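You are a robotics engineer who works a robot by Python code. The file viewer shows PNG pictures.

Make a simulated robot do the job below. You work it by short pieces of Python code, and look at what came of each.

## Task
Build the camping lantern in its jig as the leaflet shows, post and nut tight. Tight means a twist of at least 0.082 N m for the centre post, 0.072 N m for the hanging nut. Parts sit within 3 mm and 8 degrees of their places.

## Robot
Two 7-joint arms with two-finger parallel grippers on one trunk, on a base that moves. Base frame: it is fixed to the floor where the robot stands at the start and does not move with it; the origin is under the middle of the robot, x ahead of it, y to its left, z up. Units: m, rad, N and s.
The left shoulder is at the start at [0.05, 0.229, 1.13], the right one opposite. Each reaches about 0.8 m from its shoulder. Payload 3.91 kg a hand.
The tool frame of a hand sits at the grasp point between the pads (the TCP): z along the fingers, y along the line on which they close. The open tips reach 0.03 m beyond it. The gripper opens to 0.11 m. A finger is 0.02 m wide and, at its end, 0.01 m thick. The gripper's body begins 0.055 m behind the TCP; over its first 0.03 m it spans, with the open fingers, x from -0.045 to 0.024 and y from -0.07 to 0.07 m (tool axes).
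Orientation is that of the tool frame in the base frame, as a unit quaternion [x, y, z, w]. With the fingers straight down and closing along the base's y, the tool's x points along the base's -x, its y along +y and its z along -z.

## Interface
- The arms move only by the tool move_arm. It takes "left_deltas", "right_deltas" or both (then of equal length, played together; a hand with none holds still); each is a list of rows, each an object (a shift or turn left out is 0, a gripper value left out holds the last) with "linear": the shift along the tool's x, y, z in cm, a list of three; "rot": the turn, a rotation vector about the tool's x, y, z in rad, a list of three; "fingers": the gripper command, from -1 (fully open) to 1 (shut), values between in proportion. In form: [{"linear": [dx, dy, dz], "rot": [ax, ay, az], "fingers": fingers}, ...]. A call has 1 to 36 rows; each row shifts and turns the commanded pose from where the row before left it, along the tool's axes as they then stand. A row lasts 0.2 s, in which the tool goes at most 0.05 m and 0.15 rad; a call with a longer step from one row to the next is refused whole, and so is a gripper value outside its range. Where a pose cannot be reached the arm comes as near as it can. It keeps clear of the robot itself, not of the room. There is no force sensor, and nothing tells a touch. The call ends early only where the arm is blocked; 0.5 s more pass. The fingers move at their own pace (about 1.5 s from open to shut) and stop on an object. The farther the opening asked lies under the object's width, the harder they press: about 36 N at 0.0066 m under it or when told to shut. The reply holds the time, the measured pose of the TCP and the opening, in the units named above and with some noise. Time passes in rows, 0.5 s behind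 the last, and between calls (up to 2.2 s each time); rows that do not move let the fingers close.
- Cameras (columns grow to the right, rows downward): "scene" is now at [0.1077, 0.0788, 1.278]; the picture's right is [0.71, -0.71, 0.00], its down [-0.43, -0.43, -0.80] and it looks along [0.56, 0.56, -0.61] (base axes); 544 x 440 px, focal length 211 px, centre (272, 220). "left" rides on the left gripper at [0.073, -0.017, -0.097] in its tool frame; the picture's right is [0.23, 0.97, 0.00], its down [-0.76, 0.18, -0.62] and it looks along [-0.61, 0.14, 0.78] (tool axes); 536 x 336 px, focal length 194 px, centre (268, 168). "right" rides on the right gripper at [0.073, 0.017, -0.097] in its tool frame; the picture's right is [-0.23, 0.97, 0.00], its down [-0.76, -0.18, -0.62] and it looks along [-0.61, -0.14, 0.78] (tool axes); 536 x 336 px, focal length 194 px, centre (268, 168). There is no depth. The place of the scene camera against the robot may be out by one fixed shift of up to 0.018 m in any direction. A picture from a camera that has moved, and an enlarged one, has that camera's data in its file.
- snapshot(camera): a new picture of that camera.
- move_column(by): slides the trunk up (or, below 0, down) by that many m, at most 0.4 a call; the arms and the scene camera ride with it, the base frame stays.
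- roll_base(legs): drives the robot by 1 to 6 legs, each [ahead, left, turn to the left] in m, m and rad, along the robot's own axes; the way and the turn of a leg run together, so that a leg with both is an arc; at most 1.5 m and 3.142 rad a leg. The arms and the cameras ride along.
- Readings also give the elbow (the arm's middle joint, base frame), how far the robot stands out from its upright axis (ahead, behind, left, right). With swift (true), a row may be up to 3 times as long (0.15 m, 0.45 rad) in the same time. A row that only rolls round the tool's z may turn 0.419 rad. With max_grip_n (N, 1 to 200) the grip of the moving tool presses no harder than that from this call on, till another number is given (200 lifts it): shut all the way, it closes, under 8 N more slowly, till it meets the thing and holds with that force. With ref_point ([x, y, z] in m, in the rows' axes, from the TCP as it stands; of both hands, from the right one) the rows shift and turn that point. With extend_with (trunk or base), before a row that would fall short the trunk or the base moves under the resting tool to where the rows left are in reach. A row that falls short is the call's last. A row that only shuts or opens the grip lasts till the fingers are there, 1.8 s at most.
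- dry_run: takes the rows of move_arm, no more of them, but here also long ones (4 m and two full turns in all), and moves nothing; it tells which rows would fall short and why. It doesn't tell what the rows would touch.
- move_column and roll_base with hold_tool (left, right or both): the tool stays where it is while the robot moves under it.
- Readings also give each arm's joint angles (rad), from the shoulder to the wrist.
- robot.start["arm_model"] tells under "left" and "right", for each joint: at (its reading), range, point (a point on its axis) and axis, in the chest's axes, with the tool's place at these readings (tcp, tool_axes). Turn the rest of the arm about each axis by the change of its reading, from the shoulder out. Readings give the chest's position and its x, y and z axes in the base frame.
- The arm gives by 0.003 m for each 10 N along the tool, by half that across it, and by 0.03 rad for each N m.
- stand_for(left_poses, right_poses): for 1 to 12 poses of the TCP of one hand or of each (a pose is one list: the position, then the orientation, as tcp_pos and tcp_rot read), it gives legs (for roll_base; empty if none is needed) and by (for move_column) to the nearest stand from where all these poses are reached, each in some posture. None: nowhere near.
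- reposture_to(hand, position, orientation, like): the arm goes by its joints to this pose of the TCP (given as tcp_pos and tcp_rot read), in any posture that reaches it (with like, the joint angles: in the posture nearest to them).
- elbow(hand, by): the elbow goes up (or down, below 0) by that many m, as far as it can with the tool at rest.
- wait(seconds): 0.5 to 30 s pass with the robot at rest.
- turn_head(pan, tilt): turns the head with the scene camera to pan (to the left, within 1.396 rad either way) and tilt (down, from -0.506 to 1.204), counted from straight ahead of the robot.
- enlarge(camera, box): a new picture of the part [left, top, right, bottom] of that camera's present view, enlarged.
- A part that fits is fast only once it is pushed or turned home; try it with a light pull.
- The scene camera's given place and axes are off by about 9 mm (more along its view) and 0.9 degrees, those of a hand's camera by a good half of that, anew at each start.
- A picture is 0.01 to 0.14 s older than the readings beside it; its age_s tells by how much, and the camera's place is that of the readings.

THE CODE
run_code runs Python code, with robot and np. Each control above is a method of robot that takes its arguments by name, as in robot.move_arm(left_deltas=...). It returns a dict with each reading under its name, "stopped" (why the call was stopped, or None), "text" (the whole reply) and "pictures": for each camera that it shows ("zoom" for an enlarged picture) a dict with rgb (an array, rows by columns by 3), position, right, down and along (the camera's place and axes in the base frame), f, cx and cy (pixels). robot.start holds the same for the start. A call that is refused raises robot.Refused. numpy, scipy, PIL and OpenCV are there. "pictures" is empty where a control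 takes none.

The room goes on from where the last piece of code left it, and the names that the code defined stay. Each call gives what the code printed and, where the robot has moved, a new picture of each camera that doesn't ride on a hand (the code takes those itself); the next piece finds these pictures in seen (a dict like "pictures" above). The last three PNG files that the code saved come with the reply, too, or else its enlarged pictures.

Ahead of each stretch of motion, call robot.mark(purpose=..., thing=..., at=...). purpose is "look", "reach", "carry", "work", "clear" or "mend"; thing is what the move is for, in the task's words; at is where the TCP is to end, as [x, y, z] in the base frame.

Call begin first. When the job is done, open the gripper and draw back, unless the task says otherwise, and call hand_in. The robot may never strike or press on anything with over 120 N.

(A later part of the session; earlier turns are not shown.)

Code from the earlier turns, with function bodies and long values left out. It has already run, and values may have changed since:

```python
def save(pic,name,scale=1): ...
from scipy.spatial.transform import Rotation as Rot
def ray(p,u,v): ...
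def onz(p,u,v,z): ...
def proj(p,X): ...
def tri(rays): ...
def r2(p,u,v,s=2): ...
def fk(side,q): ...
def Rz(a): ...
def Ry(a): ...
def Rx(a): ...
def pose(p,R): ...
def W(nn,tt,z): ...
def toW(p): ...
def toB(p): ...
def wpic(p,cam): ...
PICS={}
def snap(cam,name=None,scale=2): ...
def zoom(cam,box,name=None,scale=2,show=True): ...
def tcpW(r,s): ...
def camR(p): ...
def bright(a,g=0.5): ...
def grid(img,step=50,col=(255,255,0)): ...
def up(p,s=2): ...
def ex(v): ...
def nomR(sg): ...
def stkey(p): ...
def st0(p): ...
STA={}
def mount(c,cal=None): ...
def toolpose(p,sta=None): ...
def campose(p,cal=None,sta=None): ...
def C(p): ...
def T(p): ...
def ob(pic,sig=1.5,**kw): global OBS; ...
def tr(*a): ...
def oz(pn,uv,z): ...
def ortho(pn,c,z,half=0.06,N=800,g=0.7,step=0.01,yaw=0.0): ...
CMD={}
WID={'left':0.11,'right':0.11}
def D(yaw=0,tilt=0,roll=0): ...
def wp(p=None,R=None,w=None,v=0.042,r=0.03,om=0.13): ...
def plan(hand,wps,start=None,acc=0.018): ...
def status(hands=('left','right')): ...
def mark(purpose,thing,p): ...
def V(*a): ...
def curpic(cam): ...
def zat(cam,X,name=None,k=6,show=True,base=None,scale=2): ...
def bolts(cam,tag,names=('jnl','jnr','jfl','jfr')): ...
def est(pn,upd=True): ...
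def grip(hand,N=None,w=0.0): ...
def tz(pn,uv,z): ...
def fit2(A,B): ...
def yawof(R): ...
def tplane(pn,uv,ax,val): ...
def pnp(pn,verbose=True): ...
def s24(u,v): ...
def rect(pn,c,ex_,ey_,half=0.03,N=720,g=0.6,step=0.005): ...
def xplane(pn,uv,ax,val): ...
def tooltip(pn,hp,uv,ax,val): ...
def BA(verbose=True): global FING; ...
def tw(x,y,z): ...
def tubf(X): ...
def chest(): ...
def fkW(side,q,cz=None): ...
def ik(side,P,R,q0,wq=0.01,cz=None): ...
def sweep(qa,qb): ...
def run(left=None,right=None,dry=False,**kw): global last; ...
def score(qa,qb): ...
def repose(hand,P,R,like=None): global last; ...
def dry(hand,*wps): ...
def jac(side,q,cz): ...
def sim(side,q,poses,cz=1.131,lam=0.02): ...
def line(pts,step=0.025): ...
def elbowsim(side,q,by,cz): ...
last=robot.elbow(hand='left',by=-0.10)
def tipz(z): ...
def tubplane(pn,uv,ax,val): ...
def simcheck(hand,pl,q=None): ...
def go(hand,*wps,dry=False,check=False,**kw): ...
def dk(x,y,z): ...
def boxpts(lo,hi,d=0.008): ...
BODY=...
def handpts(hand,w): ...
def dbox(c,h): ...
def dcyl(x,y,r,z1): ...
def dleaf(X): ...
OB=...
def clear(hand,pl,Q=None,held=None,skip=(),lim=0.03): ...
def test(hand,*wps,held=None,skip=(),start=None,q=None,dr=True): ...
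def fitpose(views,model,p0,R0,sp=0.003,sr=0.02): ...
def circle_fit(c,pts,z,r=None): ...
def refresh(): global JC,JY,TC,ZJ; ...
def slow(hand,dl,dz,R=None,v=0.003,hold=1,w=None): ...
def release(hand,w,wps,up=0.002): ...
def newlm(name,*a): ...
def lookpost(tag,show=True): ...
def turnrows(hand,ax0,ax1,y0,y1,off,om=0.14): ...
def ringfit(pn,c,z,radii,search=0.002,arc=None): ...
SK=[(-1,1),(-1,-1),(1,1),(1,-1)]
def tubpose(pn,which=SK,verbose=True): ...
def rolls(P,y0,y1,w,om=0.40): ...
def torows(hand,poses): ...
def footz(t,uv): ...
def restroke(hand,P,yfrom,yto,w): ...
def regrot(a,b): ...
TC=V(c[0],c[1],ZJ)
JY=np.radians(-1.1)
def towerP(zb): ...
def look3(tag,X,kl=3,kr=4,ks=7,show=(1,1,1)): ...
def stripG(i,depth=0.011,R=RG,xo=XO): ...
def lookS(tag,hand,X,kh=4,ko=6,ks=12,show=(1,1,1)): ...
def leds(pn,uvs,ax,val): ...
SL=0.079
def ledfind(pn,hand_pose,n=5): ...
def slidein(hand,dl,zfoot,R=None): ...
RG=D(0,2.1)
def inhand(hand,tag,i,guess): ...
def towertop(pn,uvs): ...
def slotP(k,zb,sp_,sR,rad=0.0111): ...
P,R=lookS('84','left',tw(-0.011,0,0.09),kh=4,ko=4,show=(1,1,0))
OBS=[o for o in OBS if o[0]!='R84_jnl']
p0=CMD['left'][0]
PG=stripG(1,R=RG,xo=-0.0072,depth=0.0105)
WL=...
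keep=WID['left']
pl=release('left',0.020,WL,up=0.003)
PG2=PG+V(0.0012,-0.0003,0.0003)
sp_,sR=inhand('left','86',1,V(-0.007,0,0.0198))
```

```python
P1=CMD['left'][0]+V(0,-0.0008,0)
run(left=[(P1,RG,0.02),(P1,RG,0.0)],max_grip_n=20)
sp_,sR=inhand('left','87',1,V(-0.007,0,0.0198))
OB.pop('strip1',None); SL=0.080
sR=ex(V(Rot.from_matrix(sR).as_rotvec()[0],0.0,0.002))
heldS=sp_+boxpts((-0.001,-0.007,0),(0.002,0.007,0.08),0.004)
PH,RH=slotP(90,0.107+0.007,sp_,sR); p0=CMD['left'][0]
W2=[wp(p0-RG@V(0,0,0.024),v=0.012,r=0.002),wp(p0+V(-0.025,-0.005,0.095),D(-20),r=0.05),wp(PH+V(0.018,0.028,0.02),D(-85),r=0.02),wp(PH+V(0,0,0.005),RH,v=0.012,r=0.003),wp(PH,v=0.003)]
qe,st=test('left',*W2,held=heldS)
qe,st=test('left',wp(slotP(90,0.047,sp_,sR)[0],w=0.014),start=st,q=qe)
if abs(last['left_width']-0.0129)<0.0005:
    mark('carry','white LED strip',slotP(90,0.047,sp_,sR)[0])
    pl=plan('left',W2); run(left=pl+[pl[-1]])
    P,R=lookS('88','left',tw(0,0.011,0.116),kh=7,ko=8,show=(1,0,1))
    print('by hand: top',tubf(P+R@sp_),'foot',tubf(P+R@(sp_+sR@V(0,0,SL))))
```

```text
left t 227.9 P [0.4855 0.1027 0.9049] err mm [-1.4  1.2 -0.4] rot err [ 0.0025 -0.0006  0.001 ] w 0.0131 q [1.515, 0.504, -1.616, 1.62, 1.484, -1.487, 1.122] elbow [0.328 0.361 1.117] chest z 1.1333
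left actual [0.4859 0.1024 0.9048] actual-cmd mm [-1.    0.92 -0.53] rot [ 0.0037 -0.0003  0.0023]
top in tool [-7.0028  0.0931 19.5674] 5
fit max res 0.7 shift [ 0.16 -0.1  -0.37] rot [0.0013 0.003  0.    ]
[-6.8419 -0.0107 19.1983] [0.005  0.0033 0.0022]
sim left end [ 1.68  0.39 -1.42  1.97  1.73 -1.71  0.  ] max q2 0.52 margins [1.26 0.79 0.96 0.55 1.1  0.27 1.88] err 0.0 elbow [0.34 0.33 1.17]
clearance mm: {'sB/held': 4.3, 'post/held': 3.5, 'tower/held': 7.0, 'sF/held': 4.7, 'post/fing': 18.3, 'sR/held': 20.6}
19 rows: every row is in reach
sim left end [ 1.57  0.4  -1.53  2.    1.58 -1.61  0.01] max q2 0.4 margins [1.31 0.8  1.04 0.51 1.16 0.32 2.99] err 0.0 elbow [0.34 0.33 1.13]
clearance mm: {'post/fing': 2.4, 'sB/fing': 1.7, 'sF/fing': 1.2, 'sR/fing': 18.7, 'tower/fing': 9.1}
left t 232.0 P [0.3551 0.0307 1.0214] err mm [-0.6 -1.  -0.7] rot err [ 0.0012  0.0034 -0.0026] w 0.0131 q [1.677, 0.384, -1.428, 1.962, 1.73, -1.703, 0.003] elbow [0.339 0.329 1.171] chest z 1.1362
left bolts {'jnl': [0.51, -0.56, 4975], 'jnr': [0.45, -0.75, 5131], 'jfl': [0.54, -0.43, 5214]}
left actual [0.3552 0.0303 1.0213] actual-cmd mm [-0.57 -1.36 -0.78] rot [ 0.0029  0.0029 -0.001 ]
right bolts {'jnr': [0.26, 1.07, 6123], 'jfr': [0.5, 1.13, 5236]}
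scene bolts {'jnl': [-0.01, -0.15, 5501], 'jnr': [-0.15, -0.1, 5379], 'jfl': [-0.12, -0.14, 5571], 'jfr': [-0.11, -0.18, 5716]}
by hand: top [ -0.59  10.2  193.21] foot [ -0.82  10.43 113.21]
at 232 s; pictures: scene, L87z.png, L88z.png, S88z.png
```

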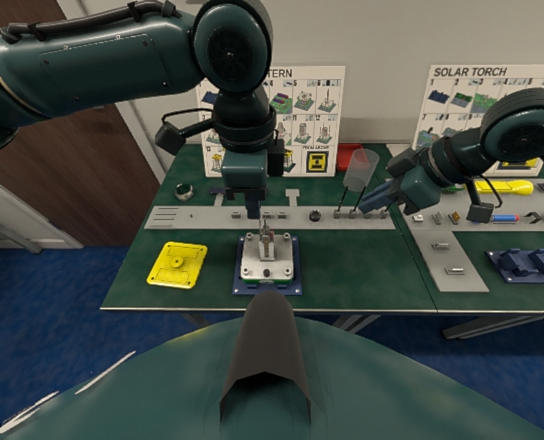

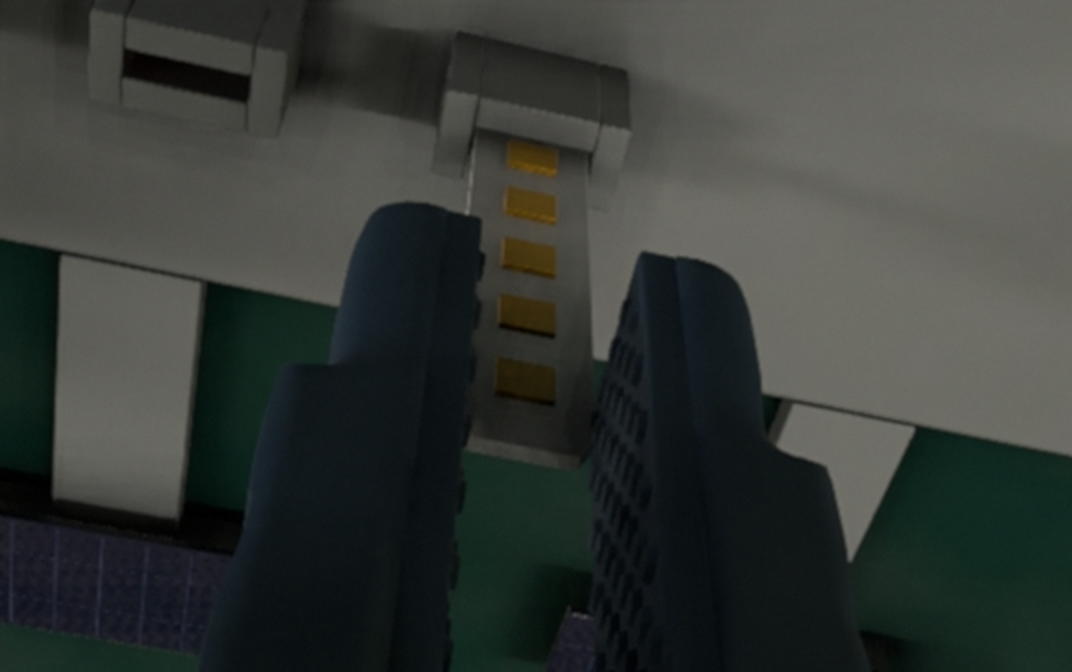

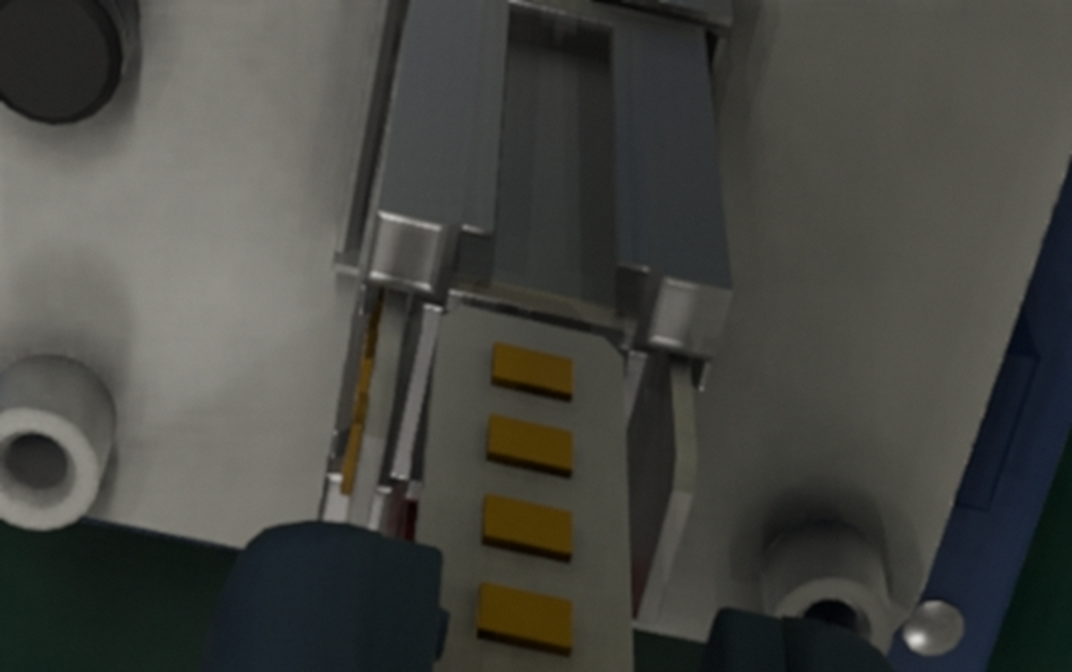

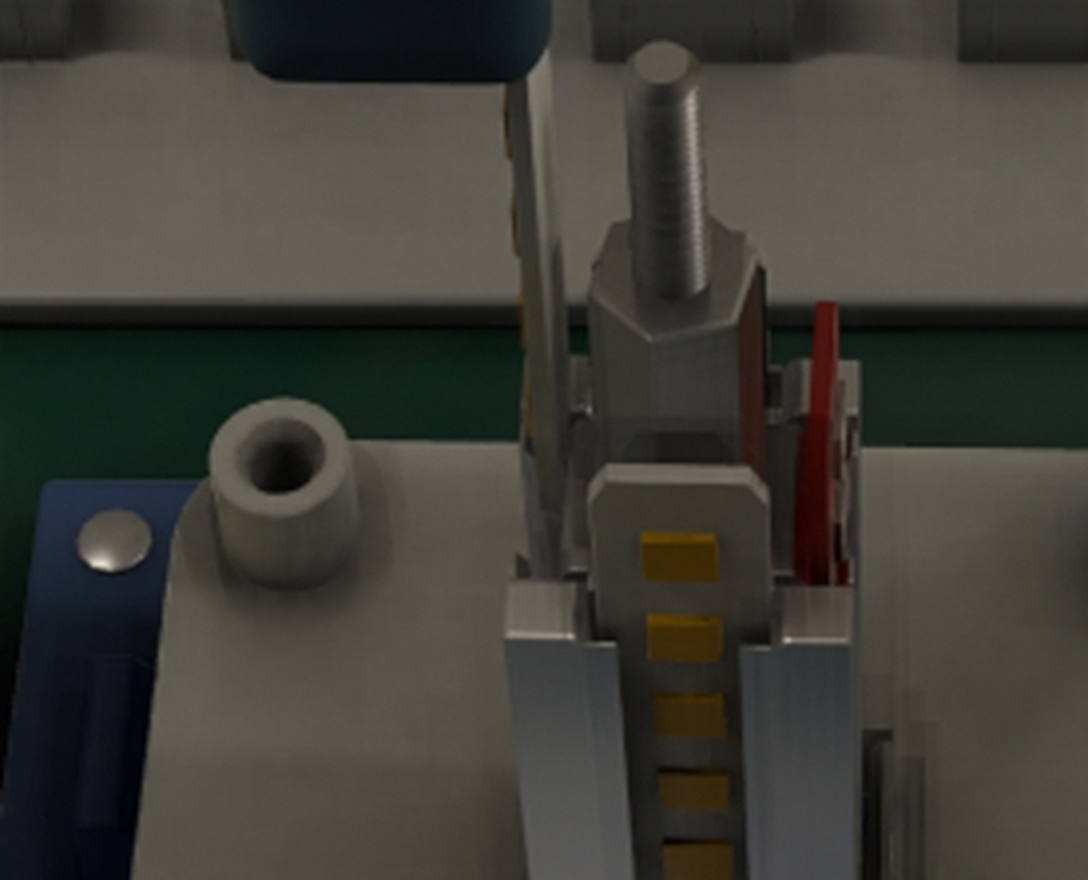

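```python
print('tower S',tubplane('S88z',(505,639),2,0.107),tubplane('S88z',(853,643),2,0.107))
print('strip edge S',tubplane('S88z',(547,510),0,-0.0077),tubplane('S88z',(517,90),0,-0.0077))
print('tower L',tubplane('L88z',(379,209),2,0.107),tubplane('L88z',(733,291),2,0.107)); print('foot L',tubplane('L88z',(461,304),1,0.0117),tubplane('L88z',(606,337),1,0.0117))
zat('scene',tw(0,0.011,0.116),'S88f',k=22); STA[stkey(PICS['S88f'])]=STA[stkey(PICS['S88z'])]
save(rect('S88f',tw(-0.0077,0.011,0.125),Rz(JY)@V(0,-1,0),V(0,0,1),half=0.024,N=960,g=0.5,step=0.002),'a.png')
```

```text
tower S [-13.83  14.19 107.  ] [-13.8  -13.75 107.  ]
strip edge S [ -7.7   10.65 116.5 ] [ -7.7    9.97 170.37]
tower L [-13.58  14.7  107.  ] [ 14.24  14.46 107.  ]
foot L [ -6.37  11.7  114.18] [  4.76  11.7  114.42]
at 232 s; pictures: S88f.png, a.png
```

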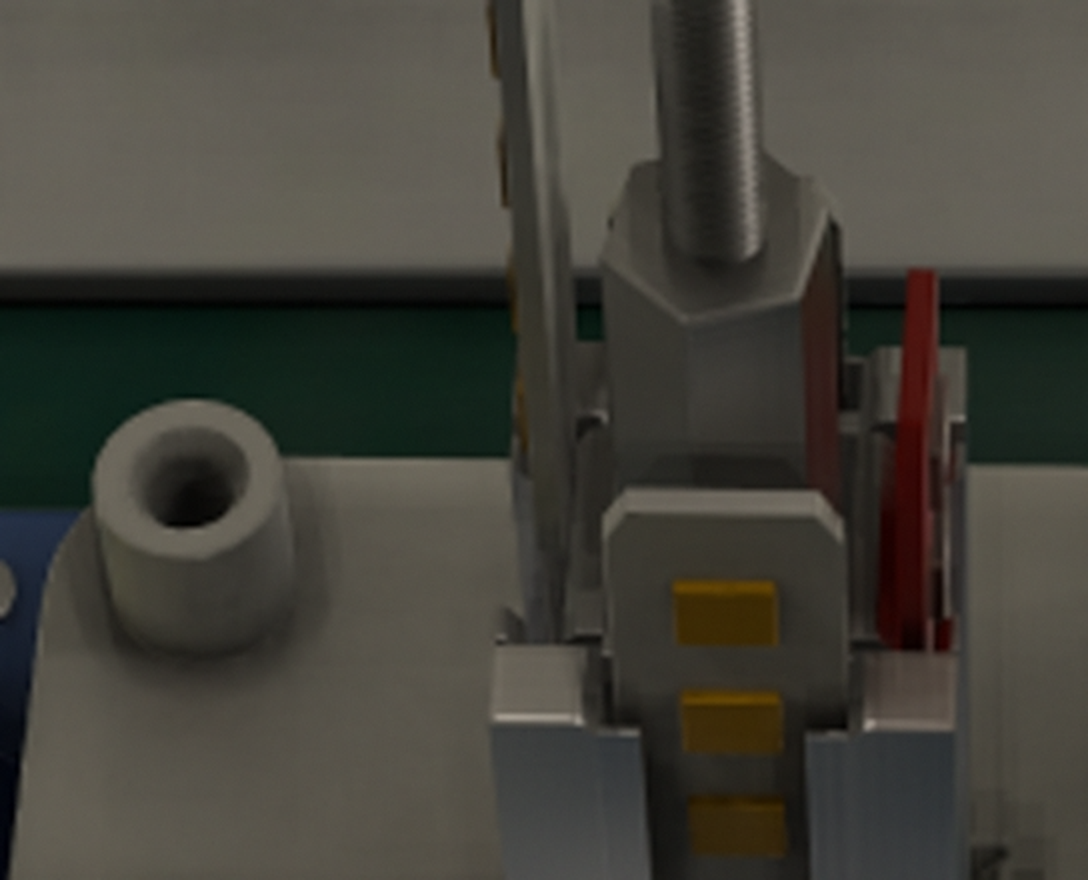

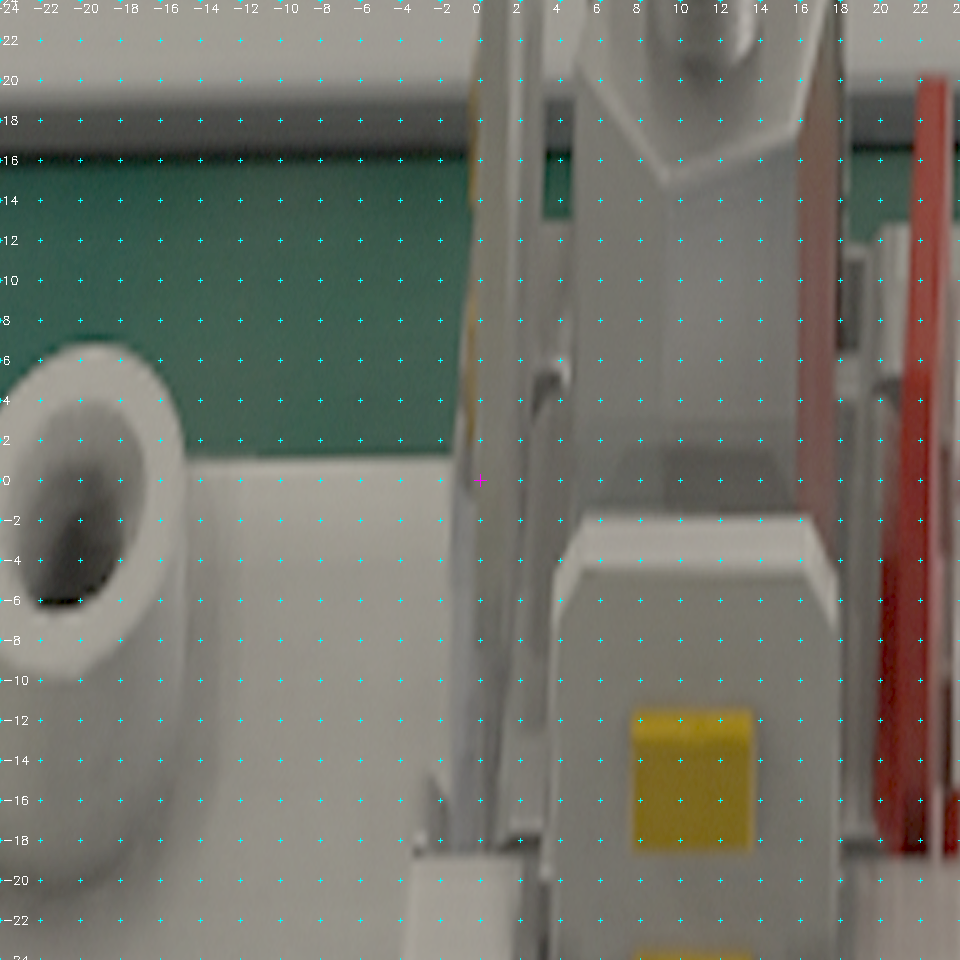

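```python
R1=ex(V(-0.007,-0.002,0.0))@CMD['left'][1]
slow('left',(0.7,1.2),-3.5,R=R1,v=0.002)
P,R=lookS('89','left',tw(0,0.011,0.112),kh=7,ko=8,ks=16,show=(1,0,0))
print('by hand: top',tubf(P+R@sp_),'foot',tubf(P+R@(sp_+sR@V(0,0,SL))))
save(rect('S89z',tw(-0.007,0.011,0.125),Rz(JY)@V(0,-1,0),V(0,0,1),half=0.024,N=960,g=0.5,step=0.002),'a.png')
```

```text
left t 232.7 P [0.3559 0.0314 1.0185] err mm [-0.6 -1.5 -0.1] rot err [-0.0008 -0.0028 -0.001 ] w 0.0131 q [1.669, 0.394, -1.431, 1.974, 1.714, -1.689, 0.003] elbow [0.342 0.332 1.165] chest z 1.1362
left bolts {'jnl': [0.57, -1.01, 4960], 'jnr': [0.39, -1.16, 5124], 'jfl': [0.61, -1.04, 5231]}
left actual [0.3553 0.0313 1.0175] actual-cmd mm [-1.19 -1.6  -1.11] rot [ 0.001  -0.005  -0.0017]
right bolts {'jnr': [0.3, 1.11, 6096], 'jfr': [0.5, 1.13, 5275]}
scene bolts {'jnl': [-0.01, -0.19, 5498], 'jnr': [-0.17, -0.12, 5391], 'jfl': [-0.18, -0.2, 5589], 'jfr': [-0.15, -0.21, 5678]}
by hand: top [ -0.34  11.   189.44] foot [  0.23  10.53 109.44]
at 233 s; pictures: scene, L89z.png, a.png
```

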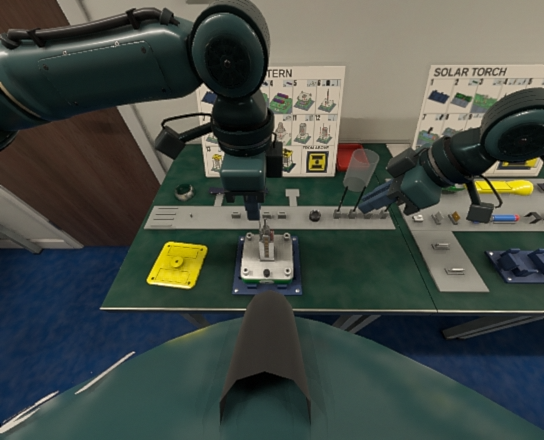

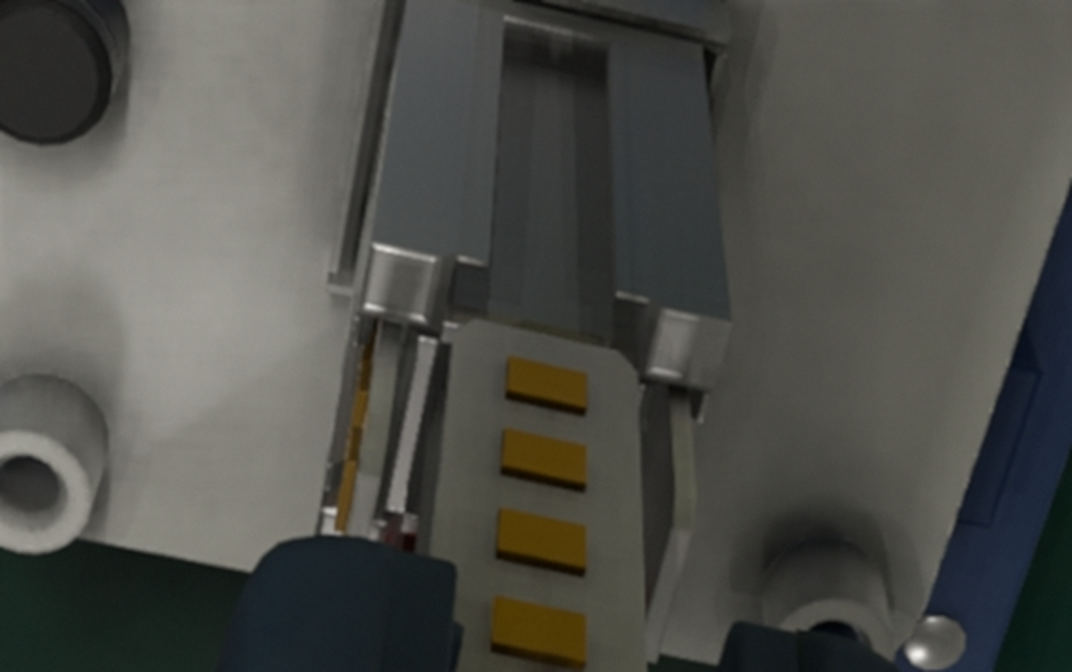

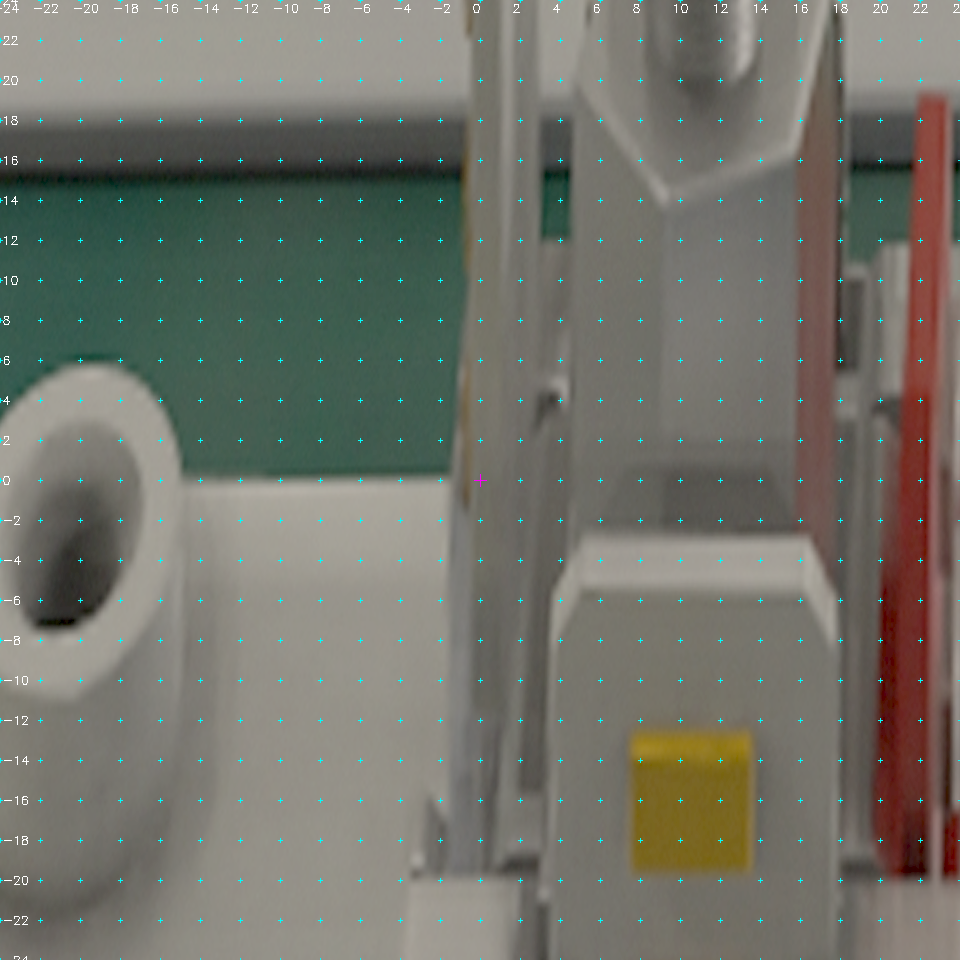

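```python
print('tower L',tubplane('L89z',(372,242),2,0.107),tubplane('L89z',(731,322),2,0.107)); print('foot L',tubplane('L89z',(475,318),1,0.0116),tubplane('L89z',(618,349),1,0.0116))
slidein('left',(-0.1,0.45),0.1097)
P,R=lookS('90','left',tw(0,0.011,0.09),kh=4,ko=4,ks=8,show=(1,0,1))
print('by hand: top',tubf(P+R@sp_),'foot',tubf(P+R@(sp_+sR@V(0,0,SL))))
```

```text
tower L [-13.8   14.53 107.  ] [ 13.95  14.36 107.  ]
foot L [ -5.3   11.6  109.85] [  5.71  11.6  109.92]
left t 234.2 P [0.3553 0.0322 1.0056] err mm [-1.  -1.2 -1. ] rot err [-0.0008 -0.0028  0.0001] w 0.0131 q [1.648, 0.401, -1.447, 1.988, 1.688, -1.676, 0.007] elbow [0.34  0.334 1.161] chest z 1.1362
left t 236.3 P [0.355  0.0315 0.9548] err mm [-1.3 -1.8  1.9] rot err [ 0.0003 -0.0045 -0.001 ] w 0.0131 q [1.553, 0.407, -1.525, 2.004, 1.562, -1.606, 0.003] elbow [0.34  0.336 1.132] chest z 1.1364
left bolts {'jnl': [-0.21, -1.73, 4932], 'jfl': [-0.07, -1.48, 5119]}
left actual [0.3557 0.0322 0.9544] actual-cmd mm [-0.68 -1.08  1.54] rot [-0.0006 -0.0044 -0.0004]
right bolts {'jnr': [-0.33, 1.29, 6204], 'jfr': [-0.23, 1.21, 5225]}
scene bolts {'jnl': [-0.11, -0.06, 5482], 'jnr': [-0.22, -0.05, 5358], 'jfl': [-0.18, -0.05, 5562], 'jfr': [-0.14, -0.13, 5709]}
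by hand: top [  0.04  11.95 126.39] foot [ 0.57 11.35 46.4 ]
at 236 s; pictures: scene, L90z.png, S90z.png
```

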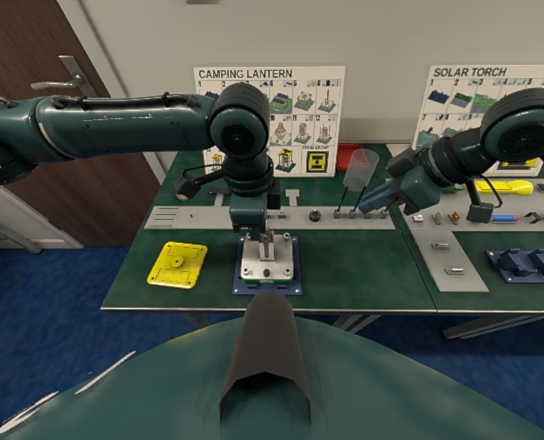

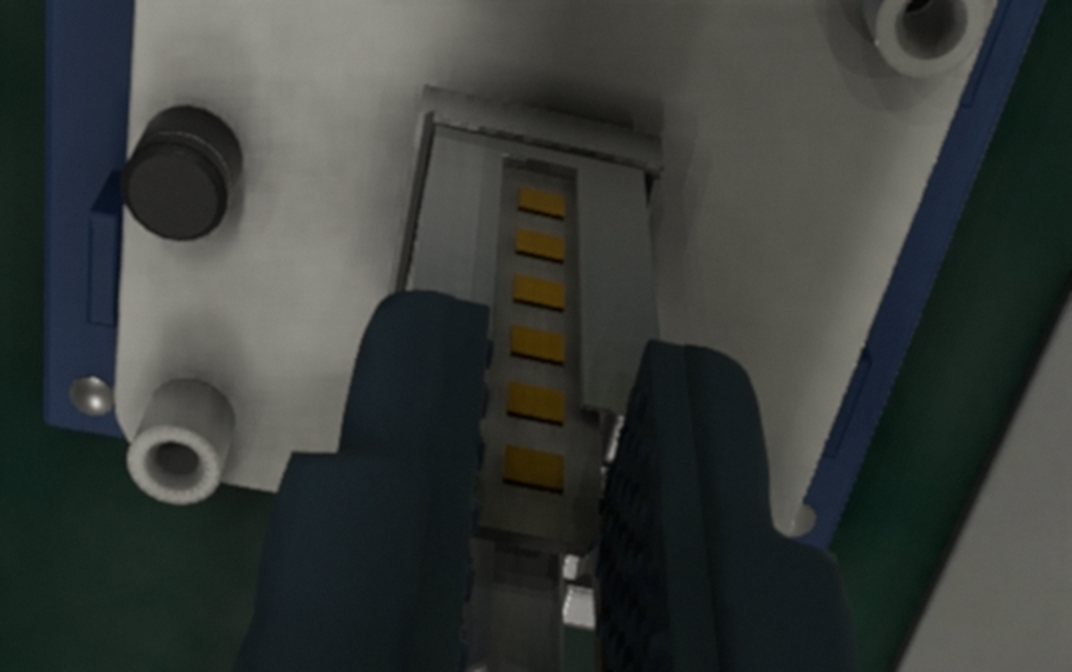

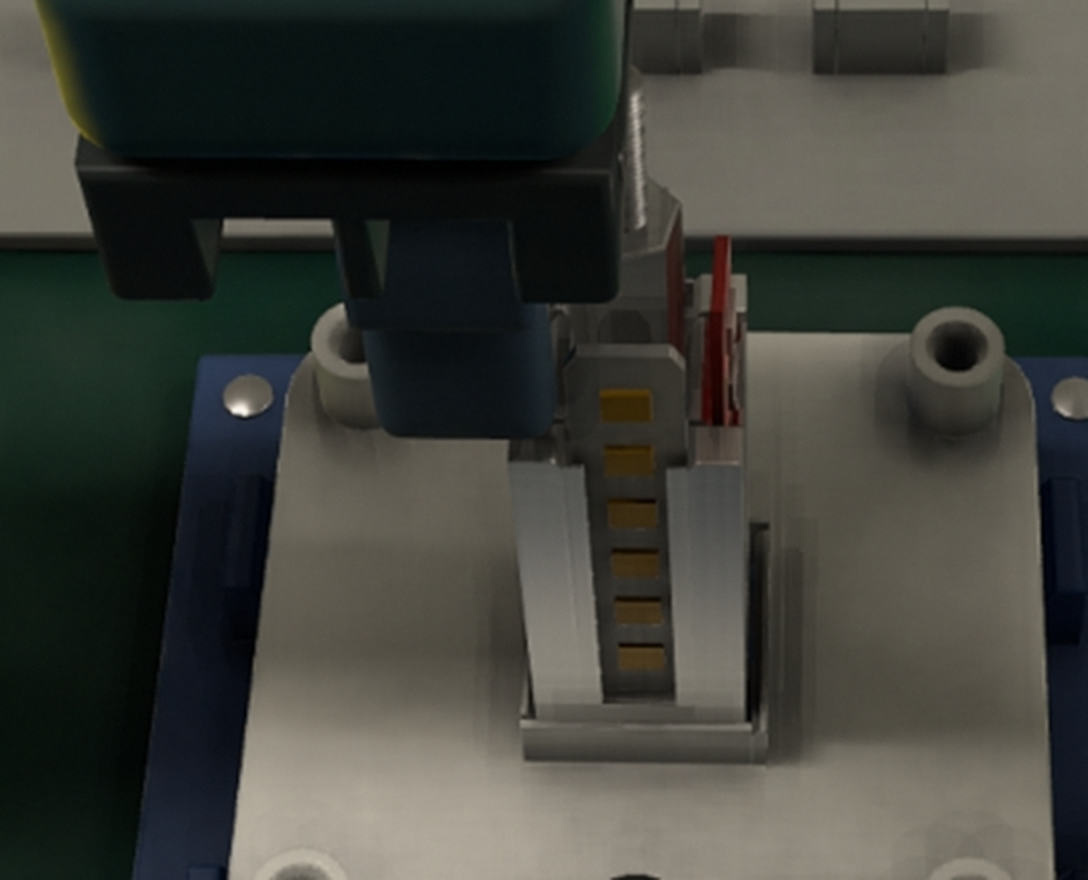

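```python
for n_ in ['L61r','L61c']: STA[stkey(PICS[n_])]=STA[stkey(PICS['L61t'])]
topO=[(630,136),(700,160),(740,215),(745,280),(720,360),(660,440),(590,485),(520,503),(460,487),(415,440),(403,385),(420,305),(470,220),(540,163)]
topI=[(630,152),(690,170),(727,222),(731,280),(708,352),(652,430),(585,473),(520,490),(468,476),(427,433),(417,383),(433,310),(480,229),(546,175)]
botO=[(590,75),(520,87),(450,128),(385,200),(343,280),(328,360),(338,430),(375,492),(440,521),(660,88)]
for z in (0.815,0.819,0.823):
    print(z,circle_fit(C('L61r'),topO,z),circle_fit(C('L61r'),topI,z))
print('bottom',circle_fit(C('L61r'),botO,0.801))
print('S top',circle_fit(C('S61t'),[(283,325),(292,360),(320,385),(350,393),(530,290),(525,262),(432,224),(452,225),(520,325)],0.819),'S bottom',circle_fit(C('S61t'),[(275,380),(290,425),(330,458),(380,469),(590,325),(578,285)],0.801))
print(BODY.min(0),BODY.max(0)); print(np.unique(BODY[BODY[:,0]<-0.03][:,2].round(3)),BODY[BODY[:,0]<-0.03][:,1].min(),BODY[BODY[:,0]<-0.03][:,1].max())
zat('scene',V(0.59,0.271,0.81),'S90r',k=14); zat('scene',V(0.63,-0.258,0.86),'S90g',k=7)
print([k for k in PICS if 'leaf' in k.lower() or k.startswith('lf')])
```

```text
0.815 (array([0.5956, 0.2722, 0.0261]), np.float64(0.00034461975667735706)) (array([0.5955, 0.2724, 0.024 ]), np.float64(0.00040909657262241245))
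0.819 (array([0.5934, 0.2723, 0.0257]), np.float64(0.0003382036834604432)) (array([0.5933, 0.2725, 0.0235]), np.float64(0.00040148008152334977))
0.823 (array([0.5912, 0.2724, 0.0252]), np.float64(0.0003317876102120407)) (array([0.5911, 0.2726, 0.0231]), np.float64(0.0003938635904058678))
bottom (array([0.5944, 0.272 , 0.0335]), np.float64(0.00041947753690316225))
S top (array([0.593 , 0.2717, 0.0261]), np.float64(0.00035702237929285605)) S bottom (array([0.5967, 0.2727, 0.034 ]), np.float64(0.0005956266489041337))
[-0.045 -0.059 -0.22 ] [ 0.04   0.059 -0.055]
[-0.22  -0.212 -0.204 -0.196 -0.188 -0.18  -0.172 -0.164 -0.156 -0.148 -0.14  -0.132 -0.124 -0.116 -0.11  -0.108 -0.103 -0.1   -0.096 -0.089 -0.081 -0.074
 -0.067 -0.06 ] -0.04 0.04
['leaf1', 'leaf2', 'leaf3', 'leaf4']
at 236 s; pictures: S90r.png, S90g.png
```

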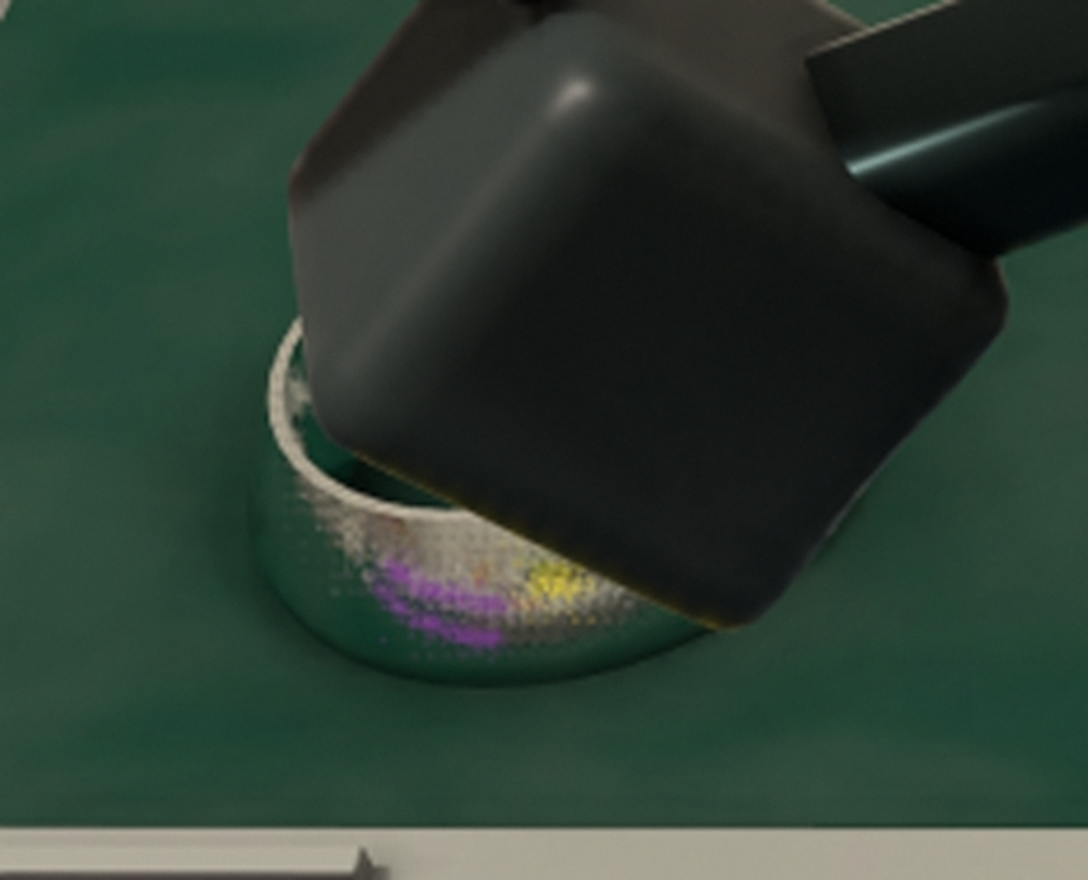

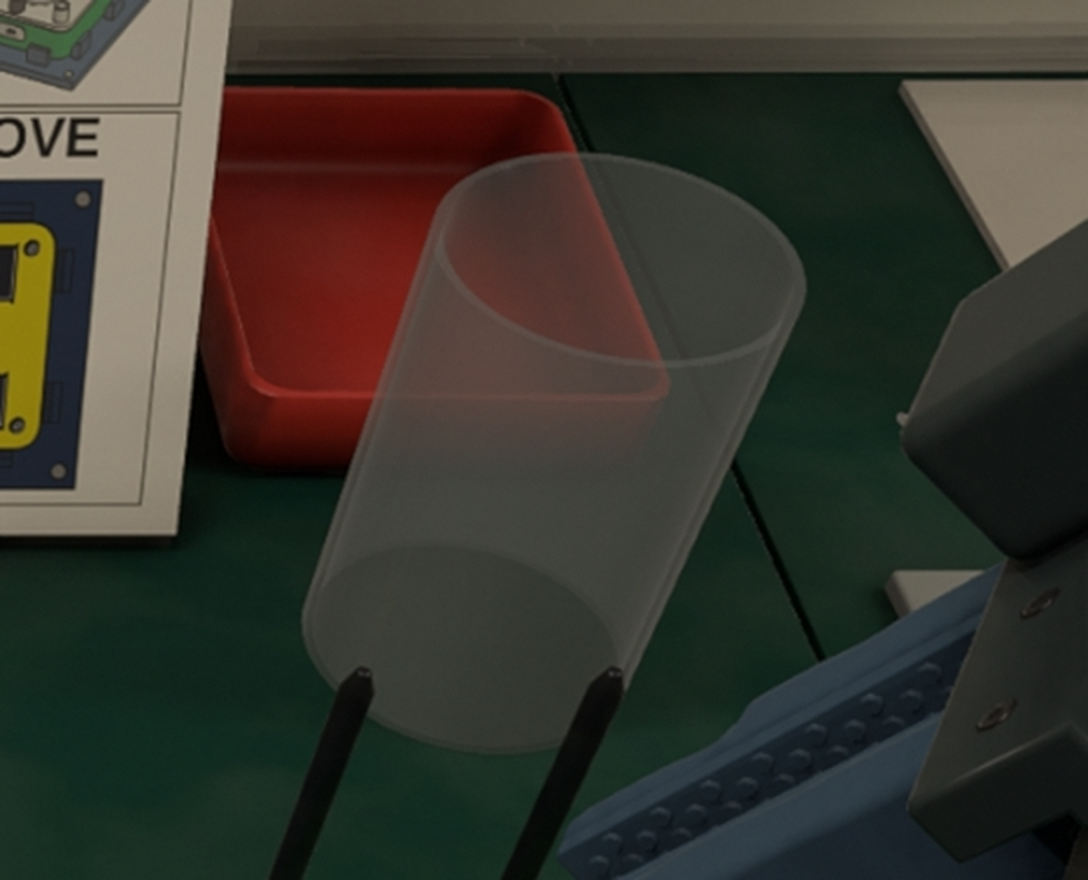

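```python
OB['sL']=dbox(tw(0,0.0114,0.087),(0.007,0.001,0.040))
OB['knob']=dcyl(*tw(-0.046,0,0)[:2],0.007,ZJ+0.049)
for a,b in SK: OB['sock%d%d'%(a,b)]=dcyl(*tw(0.043*a,0.043*b,0)[:2],0.0065,ZJ+0.049)
OB['tub']=dbox((TC[0],TC[1],ZJ+0.015),(0.052,0.052,0.020))
OB['cap']=dbox((0.355,0.2256,0.806),(0.056,0.056,0.009)); OB['tray']=dbox((0.497,0.0,0.803),(0.04,0.36,0.008)); OB['table']=lambda X:X[:,2]-0.801
OB['pan2']=dbox((0.59,0.16,0.807),(0.013,0.036,0.007)); OB['pan1']=dbox((0.592,0.052,0.807),(0.013,0.036,0.007))
RC=V(0.5940,0.2722,0.801); TIL=40
CORN=V(0.0085,0,0.0295)
def ringP(c,yaw,h=0.0):
    R=D(yaw,TIL); lo=R@CORN
    return c+V(-lo[0],-lo[1],0.0295+h),R
p0=CMD['left'][0]
for yp in (-10,-30):
    PG,RGr=ringP(RC,yp,0.0006)
    WL=[wp(p0+V(0.002,0.022,0.018),v=0.02,r=0.012),wp(V(0.47,0.19,0.96),D(-50,20),0.06,r=0.06),wp(PG+V(0,0,0.04),RGr,0.082,v=0.03,r=0.02),wp(PG+V(0,0,0.022),v=0.005)]
    keep=WID['left']; WID['left']=0.020; qe,st=test('left',*WL,start=(p0+V(0,0,0.002),CMD['left'][1]))
    WID['left']=0.08
    qe,st=test('left',wp(PG),start=st,q=qe)
    WID['left']=0.067
    PS,RS=ringP(tw(0,0,0.035),-47)
    qe,st=test('left',wp(PG+V(-0.02,-0.01,0.10),r=0.06),wp(PS+V(0.02,0.03,0.155),RS,r=0.03),wp(PS+V(0,0,0.145)),start=st,q=qe,skip=('ring','table','tray'))
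    WID['left']=0.075
    qe,st=test('left',wp(PS),start=st,q=qe); WID['left']=keep; print()
```

```text
sim left end [ 1.15  0.97 -1.44  1.67  0.84 -0.81  0.77] max q2 1.02 margins [1.4  0.86 1.06 0.46 1.27 0.39 2.23] err 0.0 elbow [0.23 0.47 1.06]
clearance mm: {'post/fing': 9.1, 'tower/fing': 11.3, 'sR/fing': 23.8, 'sB/fing': 6.4, 'sF/fing': 6.0, 'sL/fing': 2.3, 'ring/fing': 9.2, 'table/fing': 22.9, 'pan2/fing': 27.0}
sim left end [ 1.12  0.95 -1.46  1.64  0.8  -0.77  0.79] max q2 0.96 margins [1.83 1.35 1.11 0.86 2.04 1.22 2.22] err 0.0 elbow [0.23 0.47 1.05]
clearance mm: {'ring/fing': 8.1, 'table/fing': 0.9, 'pan2/fing': 23.5, 'tray/cam': 13.0, 'table/cam': 20.7, 'cap/cam': 26.9}
sim left end [ 1.47  0.67 -1.35  2.45  1.07 -1.32  0.98] max q2 1.06 margins [1.49 1.07 1.12 0.07 1.71 0.68 2.02] err 0.0 elbow [0.3  0.41 1.11]
clearance mm: {'cap/cam': 28.9, 'pan2/fing': 29.8, 'post/fing': 19.8}
sim left end [ 1.13  0.69 -1.64  2.36  0.52 -1.13  0.98] max q2 0.69 margins [1.53 1.07 0.93 0.06 1.85 0.7  2.01] err 0.0 elbow [0.28 0.41 1.03]
clearance mm: {'sR/fing': 23.9, 'sB/fing': 24.1, 'sF/fing': 24.4, 'sL/fing': 23.8, 'tower/fing': 17.7, 'post/body': 9.9, 'sock-1-1/fing': 5.8, 'sock11/fing': 5.8, 'sF/body': 11.7, 'sL/body': 11.4, 'knob/fing': 10.5, 'tub/fing': 0.3, 'tower/body': 18.1, 'sR/body': 23.1, 'sB/body': 22.5}

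sim left end [ 1.15  1.   -1.42  1.56  1.31 -0.67  0.06] max q2 1.03 margins [1.4  0.85 1.06 0.46 1.27 0.39 2.9 ] err 0.0 elbow [0.22 0.48 1.06]
clearance mm: {'post/fing': 9.1, 'tower/fing': 11.3, 'sR/fing': 23.7, 'sB/fing': 6.3, 'sF/fing': 5.9, 'sL/fing': 2.3, 'ring/fing': 8.0, 'table/fing': 22.9}
sim left end [ 1.12  0.98 -1.43  1.52  1.29 -0.62  0.05] max q2 0.99 margins [1.84 1.38 1.13 0.97 1.56 1.36 2.95] err 0.0 elbow [0.22 0.48 1.06]
clearance mm: {'tray/cam': 10.7, 'ring/fing': 7.0, 'table/fing': 0.9, 'tray/fing': 18.2, 'pan2/fing': 24.9, 'table/cam': 20.7}
sim left end [ 1.47  0.67 -1.35  2.45  1.07 -1.33  0.98] max q2 1.1 margins [1.5  1.07 1.14 0.07 1.57 0.68 2.02] err 0.0 elbow [0.3  0.41 1.11]
clearance mm: {'post/fing': 20.1}
sim left end [ 1.13  0.69 -1.63  2.36  0.53 -1.13  0.98] max q2 0.69 margins [1.53 1.07 0.93 0.06 1.85 0.69 2.02] err 0.0 elbow [0.28 0.41 1.03]
clearance mm: {'sR/fing': 23.9, 'sB/fing': 24.1, 'sF/fing': 24.4, 'sL/fing': 23.8, 'tower/fing': 17.7, 'post/body': 9.9, 'sock-1-1/fing': 5.8, 'sock11/fing': 5.8, 'sF/body': 11.7, 'sL/body': 11.4, 'knob/fing': 10.5, 'tub/fing': 0.3, 'tower/body': 18.1, 'sR/body': 23.1, 'sB/body': 22.5}
at 236 s; pictures: none, as the robot has not moved
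```

```python
PG,RGr=ringP(RC,-20,0.0006)
WL=[wp(p0+V(0.002,0.022,0.018),v=0.02,r=0.012),wp(V(0.47,0.19,0.96),D(-50,20),0.06,r=0.06),wp(PG+V(0,0,0.04),RGr,0.082,v=0.03,r=0.02),wp(PG,v=0.005)]
keep=WID['left']; WID['left']=0.020; q1_,st1=test('left',*WL,start=(p0+V(0,0,0.002),CMD['left'][1]))
for yq in (-55,-62,-115,-130):
    print(yq); WID['left']=0.067
    PS,RS=ringP(tw(0,0,0.035),yq)
    qe,st=test('left',wp(PG+V(-0.02,-0.01,0.10),r=0.06),wp(PS+V(0.02,0.03,0.155),RS,r=0.03),wp(PS+V(0,0,0.145)),start=st1,q=q1_,skip=('ring','table','tray'))
    WID['left']=0.074
    qe,st=test('left',wp(PS),start=st,q=qe,skip=('sR','sB','sF','sL','tower'))
WID['left']=keep
```

```text
sim left end [ 1.12  0.97 -1.45  1.59  1.01 -0.67  0.46] max q2 1.03 margins [1.4  0.86 1.06 0.46 1.27 0.39 2.55] err 0.0 elbow [0.22 0.47 1.06]
clearance mm: {'post/fing': 9.1, 'tower/fing': 11.3, 'sR/fing': 23.7, 'sB/fing': 6.3, 'sF/fing': 6.0, 'sL/fing': 2.3, 'ring/fing': 8.5, 'table/fing': 0.9, 'pan2/fing': 22.5, 'tray/cam': 10.7, 'tray/fing': 23.8, 'table/cam': 20.7, 'cap/cam': 26.7}
-55
sim left end [ 1.46  0.72 -1.35  2.42  1.16 -1.22  0.78] max q2 1.09 margins [1.5  1.13 1.13 0.09 1.61 0.79 2.22] err 0.0 elbow [0.29 0.42 1.11]
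clearance mm: {'cap/cam': 28.4, 'pan2/fing': 29.4, 'post/fing': 20.6}
sim left end [ 1.12  0.74 -1.6   2.33  0.64 -1.02  0.77] max q2 0.74 margins [1.54 1.13 0.97 0.09 1.76 0.81 2.22] err 0.0 elbow [0.27 0.42 1.03]
clearance mm: {'post/body': 9.9, 'knob/fing': 6.1, 'sock-1-1/fing': 5.6, 'sock11/fing': 5.6, 'tub/fing': 0.3}
-62
sim left end [ 1.46  0.76 -1.34  2.39  1.25 -1.14  0.59] max q2 1.1 margins [1.5  1.16 1.13 0.13 1.5  0.87 2.41] err 0.0 elbow [0.29 0.43 1.11]
clearance mm: {'cap/cam': 28.4, 'pan2/fing': 29.4, 'post/fing': 21.6}
sim left end [ 1.13  0.77 -1.58  2.3   0.76 -0.93  0.58] max q2 0.78 margins [1.54 1.17 0.99 0.12 1.66 0.89 2.41] err 0.0 elbow [0.26 0.43 1.04]
clearance mm: {'post/body': 9.9, 'knob/fing': 2.8, 'sock-1-1/fing': 4.3, 'sock11/fing': 4.8, 'tub/fing': 0.3}
-115
sim left end [ 1.42  0.68 -1.3   1.95  2.   -1.27 -0.78] max q2 1.1 margins [1.55 1.08 1.13 0.56 0.81 0.68 2.14] err 0.0 elbow [0.3  0.41 1.1 ]
clearance mm: {'cap/cam': 28.4, 'pan2/fing': 29.4}
sim left end [ 1.16  0.67 -1.46  1.88  1.78 -1.08 -0.97] max q2 0.69 margins [1.57 1.08 1.11 0.56 0.88 0.76 2.03] err 0.0 elbow [0.28 0.41 1.04]
clearance mm: {'post/body': 9.9, 'knob/fing': -1.2, 'sock-11/fing': 6.0, 'sock1-1/fing': 5.1, 'tub/fing': 0.3}
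-130
sim left end [ 1.42  0.58 -1.29  1.81  2.09 -1.43 -1.04] max q2 1.1 margins [1.54 0.98 1.13 0.63 0.74 0.51 1.89] err 0.0 elbow [0.32 0.38 1.1 ]
clearance mm: {'cap/cam': 28.4, 'pan2/fing': 29.4}
sim left end [ 1.18  0.58 -1.44  1.74  1.89 -1.26 -1.24] max q2 0.59 margins [1.57 0.98 1.13 0.7  0.79 0.59 1.76] err 0.0 elbow [0.3  0.38 1.04]
clearance mm: {'post/body': 9.9, 'sock-11/fing': 6.0, 'sock1-1/fing': 6.0, 'knob/fing': 7.7, 'tub/fing': 0.3}
at 236 s; pictures: none, as the robot has not moved
```

```python
YP=-80
PG,RGr=ringP(RC,YP,0.0006)
WL=[wp(p0+V(0.002,0.022,0.018),v=0.02,r=0.012),wp(V(0.48,0.19,0.95),D(-85,20),0.06,r=0.06),wp(PG+V(0,0,0.04),RGr,0.082,v=0.03,r=0.02),wp(PG+V(0,0,0.02),v=0.005)]
keep=WID['left']; WID['left']=0.020; q1_,st1=test('left',*WL,start=(p0+V(0,0,0.002),CMD['left'][1]))
WID['left']=0.08; q1_,st1=test('left',wp(PG),start=st1,q=q1_)
WID['left']=0.067; PS,RS=ringP(tw(0,0,0.035),-133)
qe,st=test('left',wp(PG+V(-0.02,-0.01,0.10),r=0.06),wp(PS+V(0.02,0.03,0.155),RS,r=0.03),wp(PS+V(0,0,0.145)),start=st1,q=q1_,skip=('ring','table','tray'))
WID['left']=keep
pl=release('left',0.020,WL,up=0.002); WID['left']=keep
if run(left=pl,dry=True):
    mark('reach','reflector ring',PG)
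    run(left=pl+[pl[-1]])
    snap('left','L91'); zat('left',RC+V(0,0,0.01),'L91z',k=2.2); zat('scene',RC+V(0,0,0.02),'S91z',k=9); bolts('scene','S91'); pnp('S91z',False)
```

```text
sim left end [ 1.17  0.74 -1.25  0.9   2.01 -1.26 -1.43] max q2 0.91 margins [1.4  0.85 1.06 0.47 0.85 0.39 1.57] err 0.0 elbow [0.27 0.42 1.05]
clearance mm: {'post/fing': 9.0, 'tower/fing': 11.2, 'sR/fing': 23.6, 'sB/fing': 6.2, 'sF/fing': 5.9, 'sL/fing': 2.3, 'ring/fing': 6.9, 'tray/fing': 12.3, 'table/fing': 20.9}
sim left end [ 1.14  0.71 -1.25  0.85  2.02 -1.24 -1.48] max q2 0.73 margins [1.82 1.11 1.32 0.82 0.85 0.76 1.53] err 0.0 elbow [0.28 0.42 1.04]
clearance mm: {'ring/fing': 5.9, 'tray/fing': 5.4, 'table/fing': 0.9, 'table/cam': 20.7}
sim left end [ 1.4   0.55 -1.27  1.78  2.09 -1.48 -1.08] max q2 0.88 margins [1.56 0.96 1.3  0.73 0.74 0.46 1.57] err 0.0 elbow [0.32 0.38 1.1 ]
clearance mm: {}
19 rows: every row is in reach
left t 240.5 P [0.5905 0.2852 0.8505] err mm [-1.3  0.7 -0.6] rot err [0.0005 0.0005 0.0018] w 0.082 q [1.155, 0.74, -1.227, 0.906, 1.997, -1.262, -1.424] elbow [0.274 0.423 1.042] chest z 1.1362
scene bolts {'jnl': [-0.0, -0.14, 5464], 'jnr': [-0.12, -0.08, 5379], 'jfl': [-0.13, -0.17, 5440], 'jfr': [-0.13, -0.16, 5505]}
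at 241 s; pictures: scene, L91.png, L91z.png, S91z.png
```

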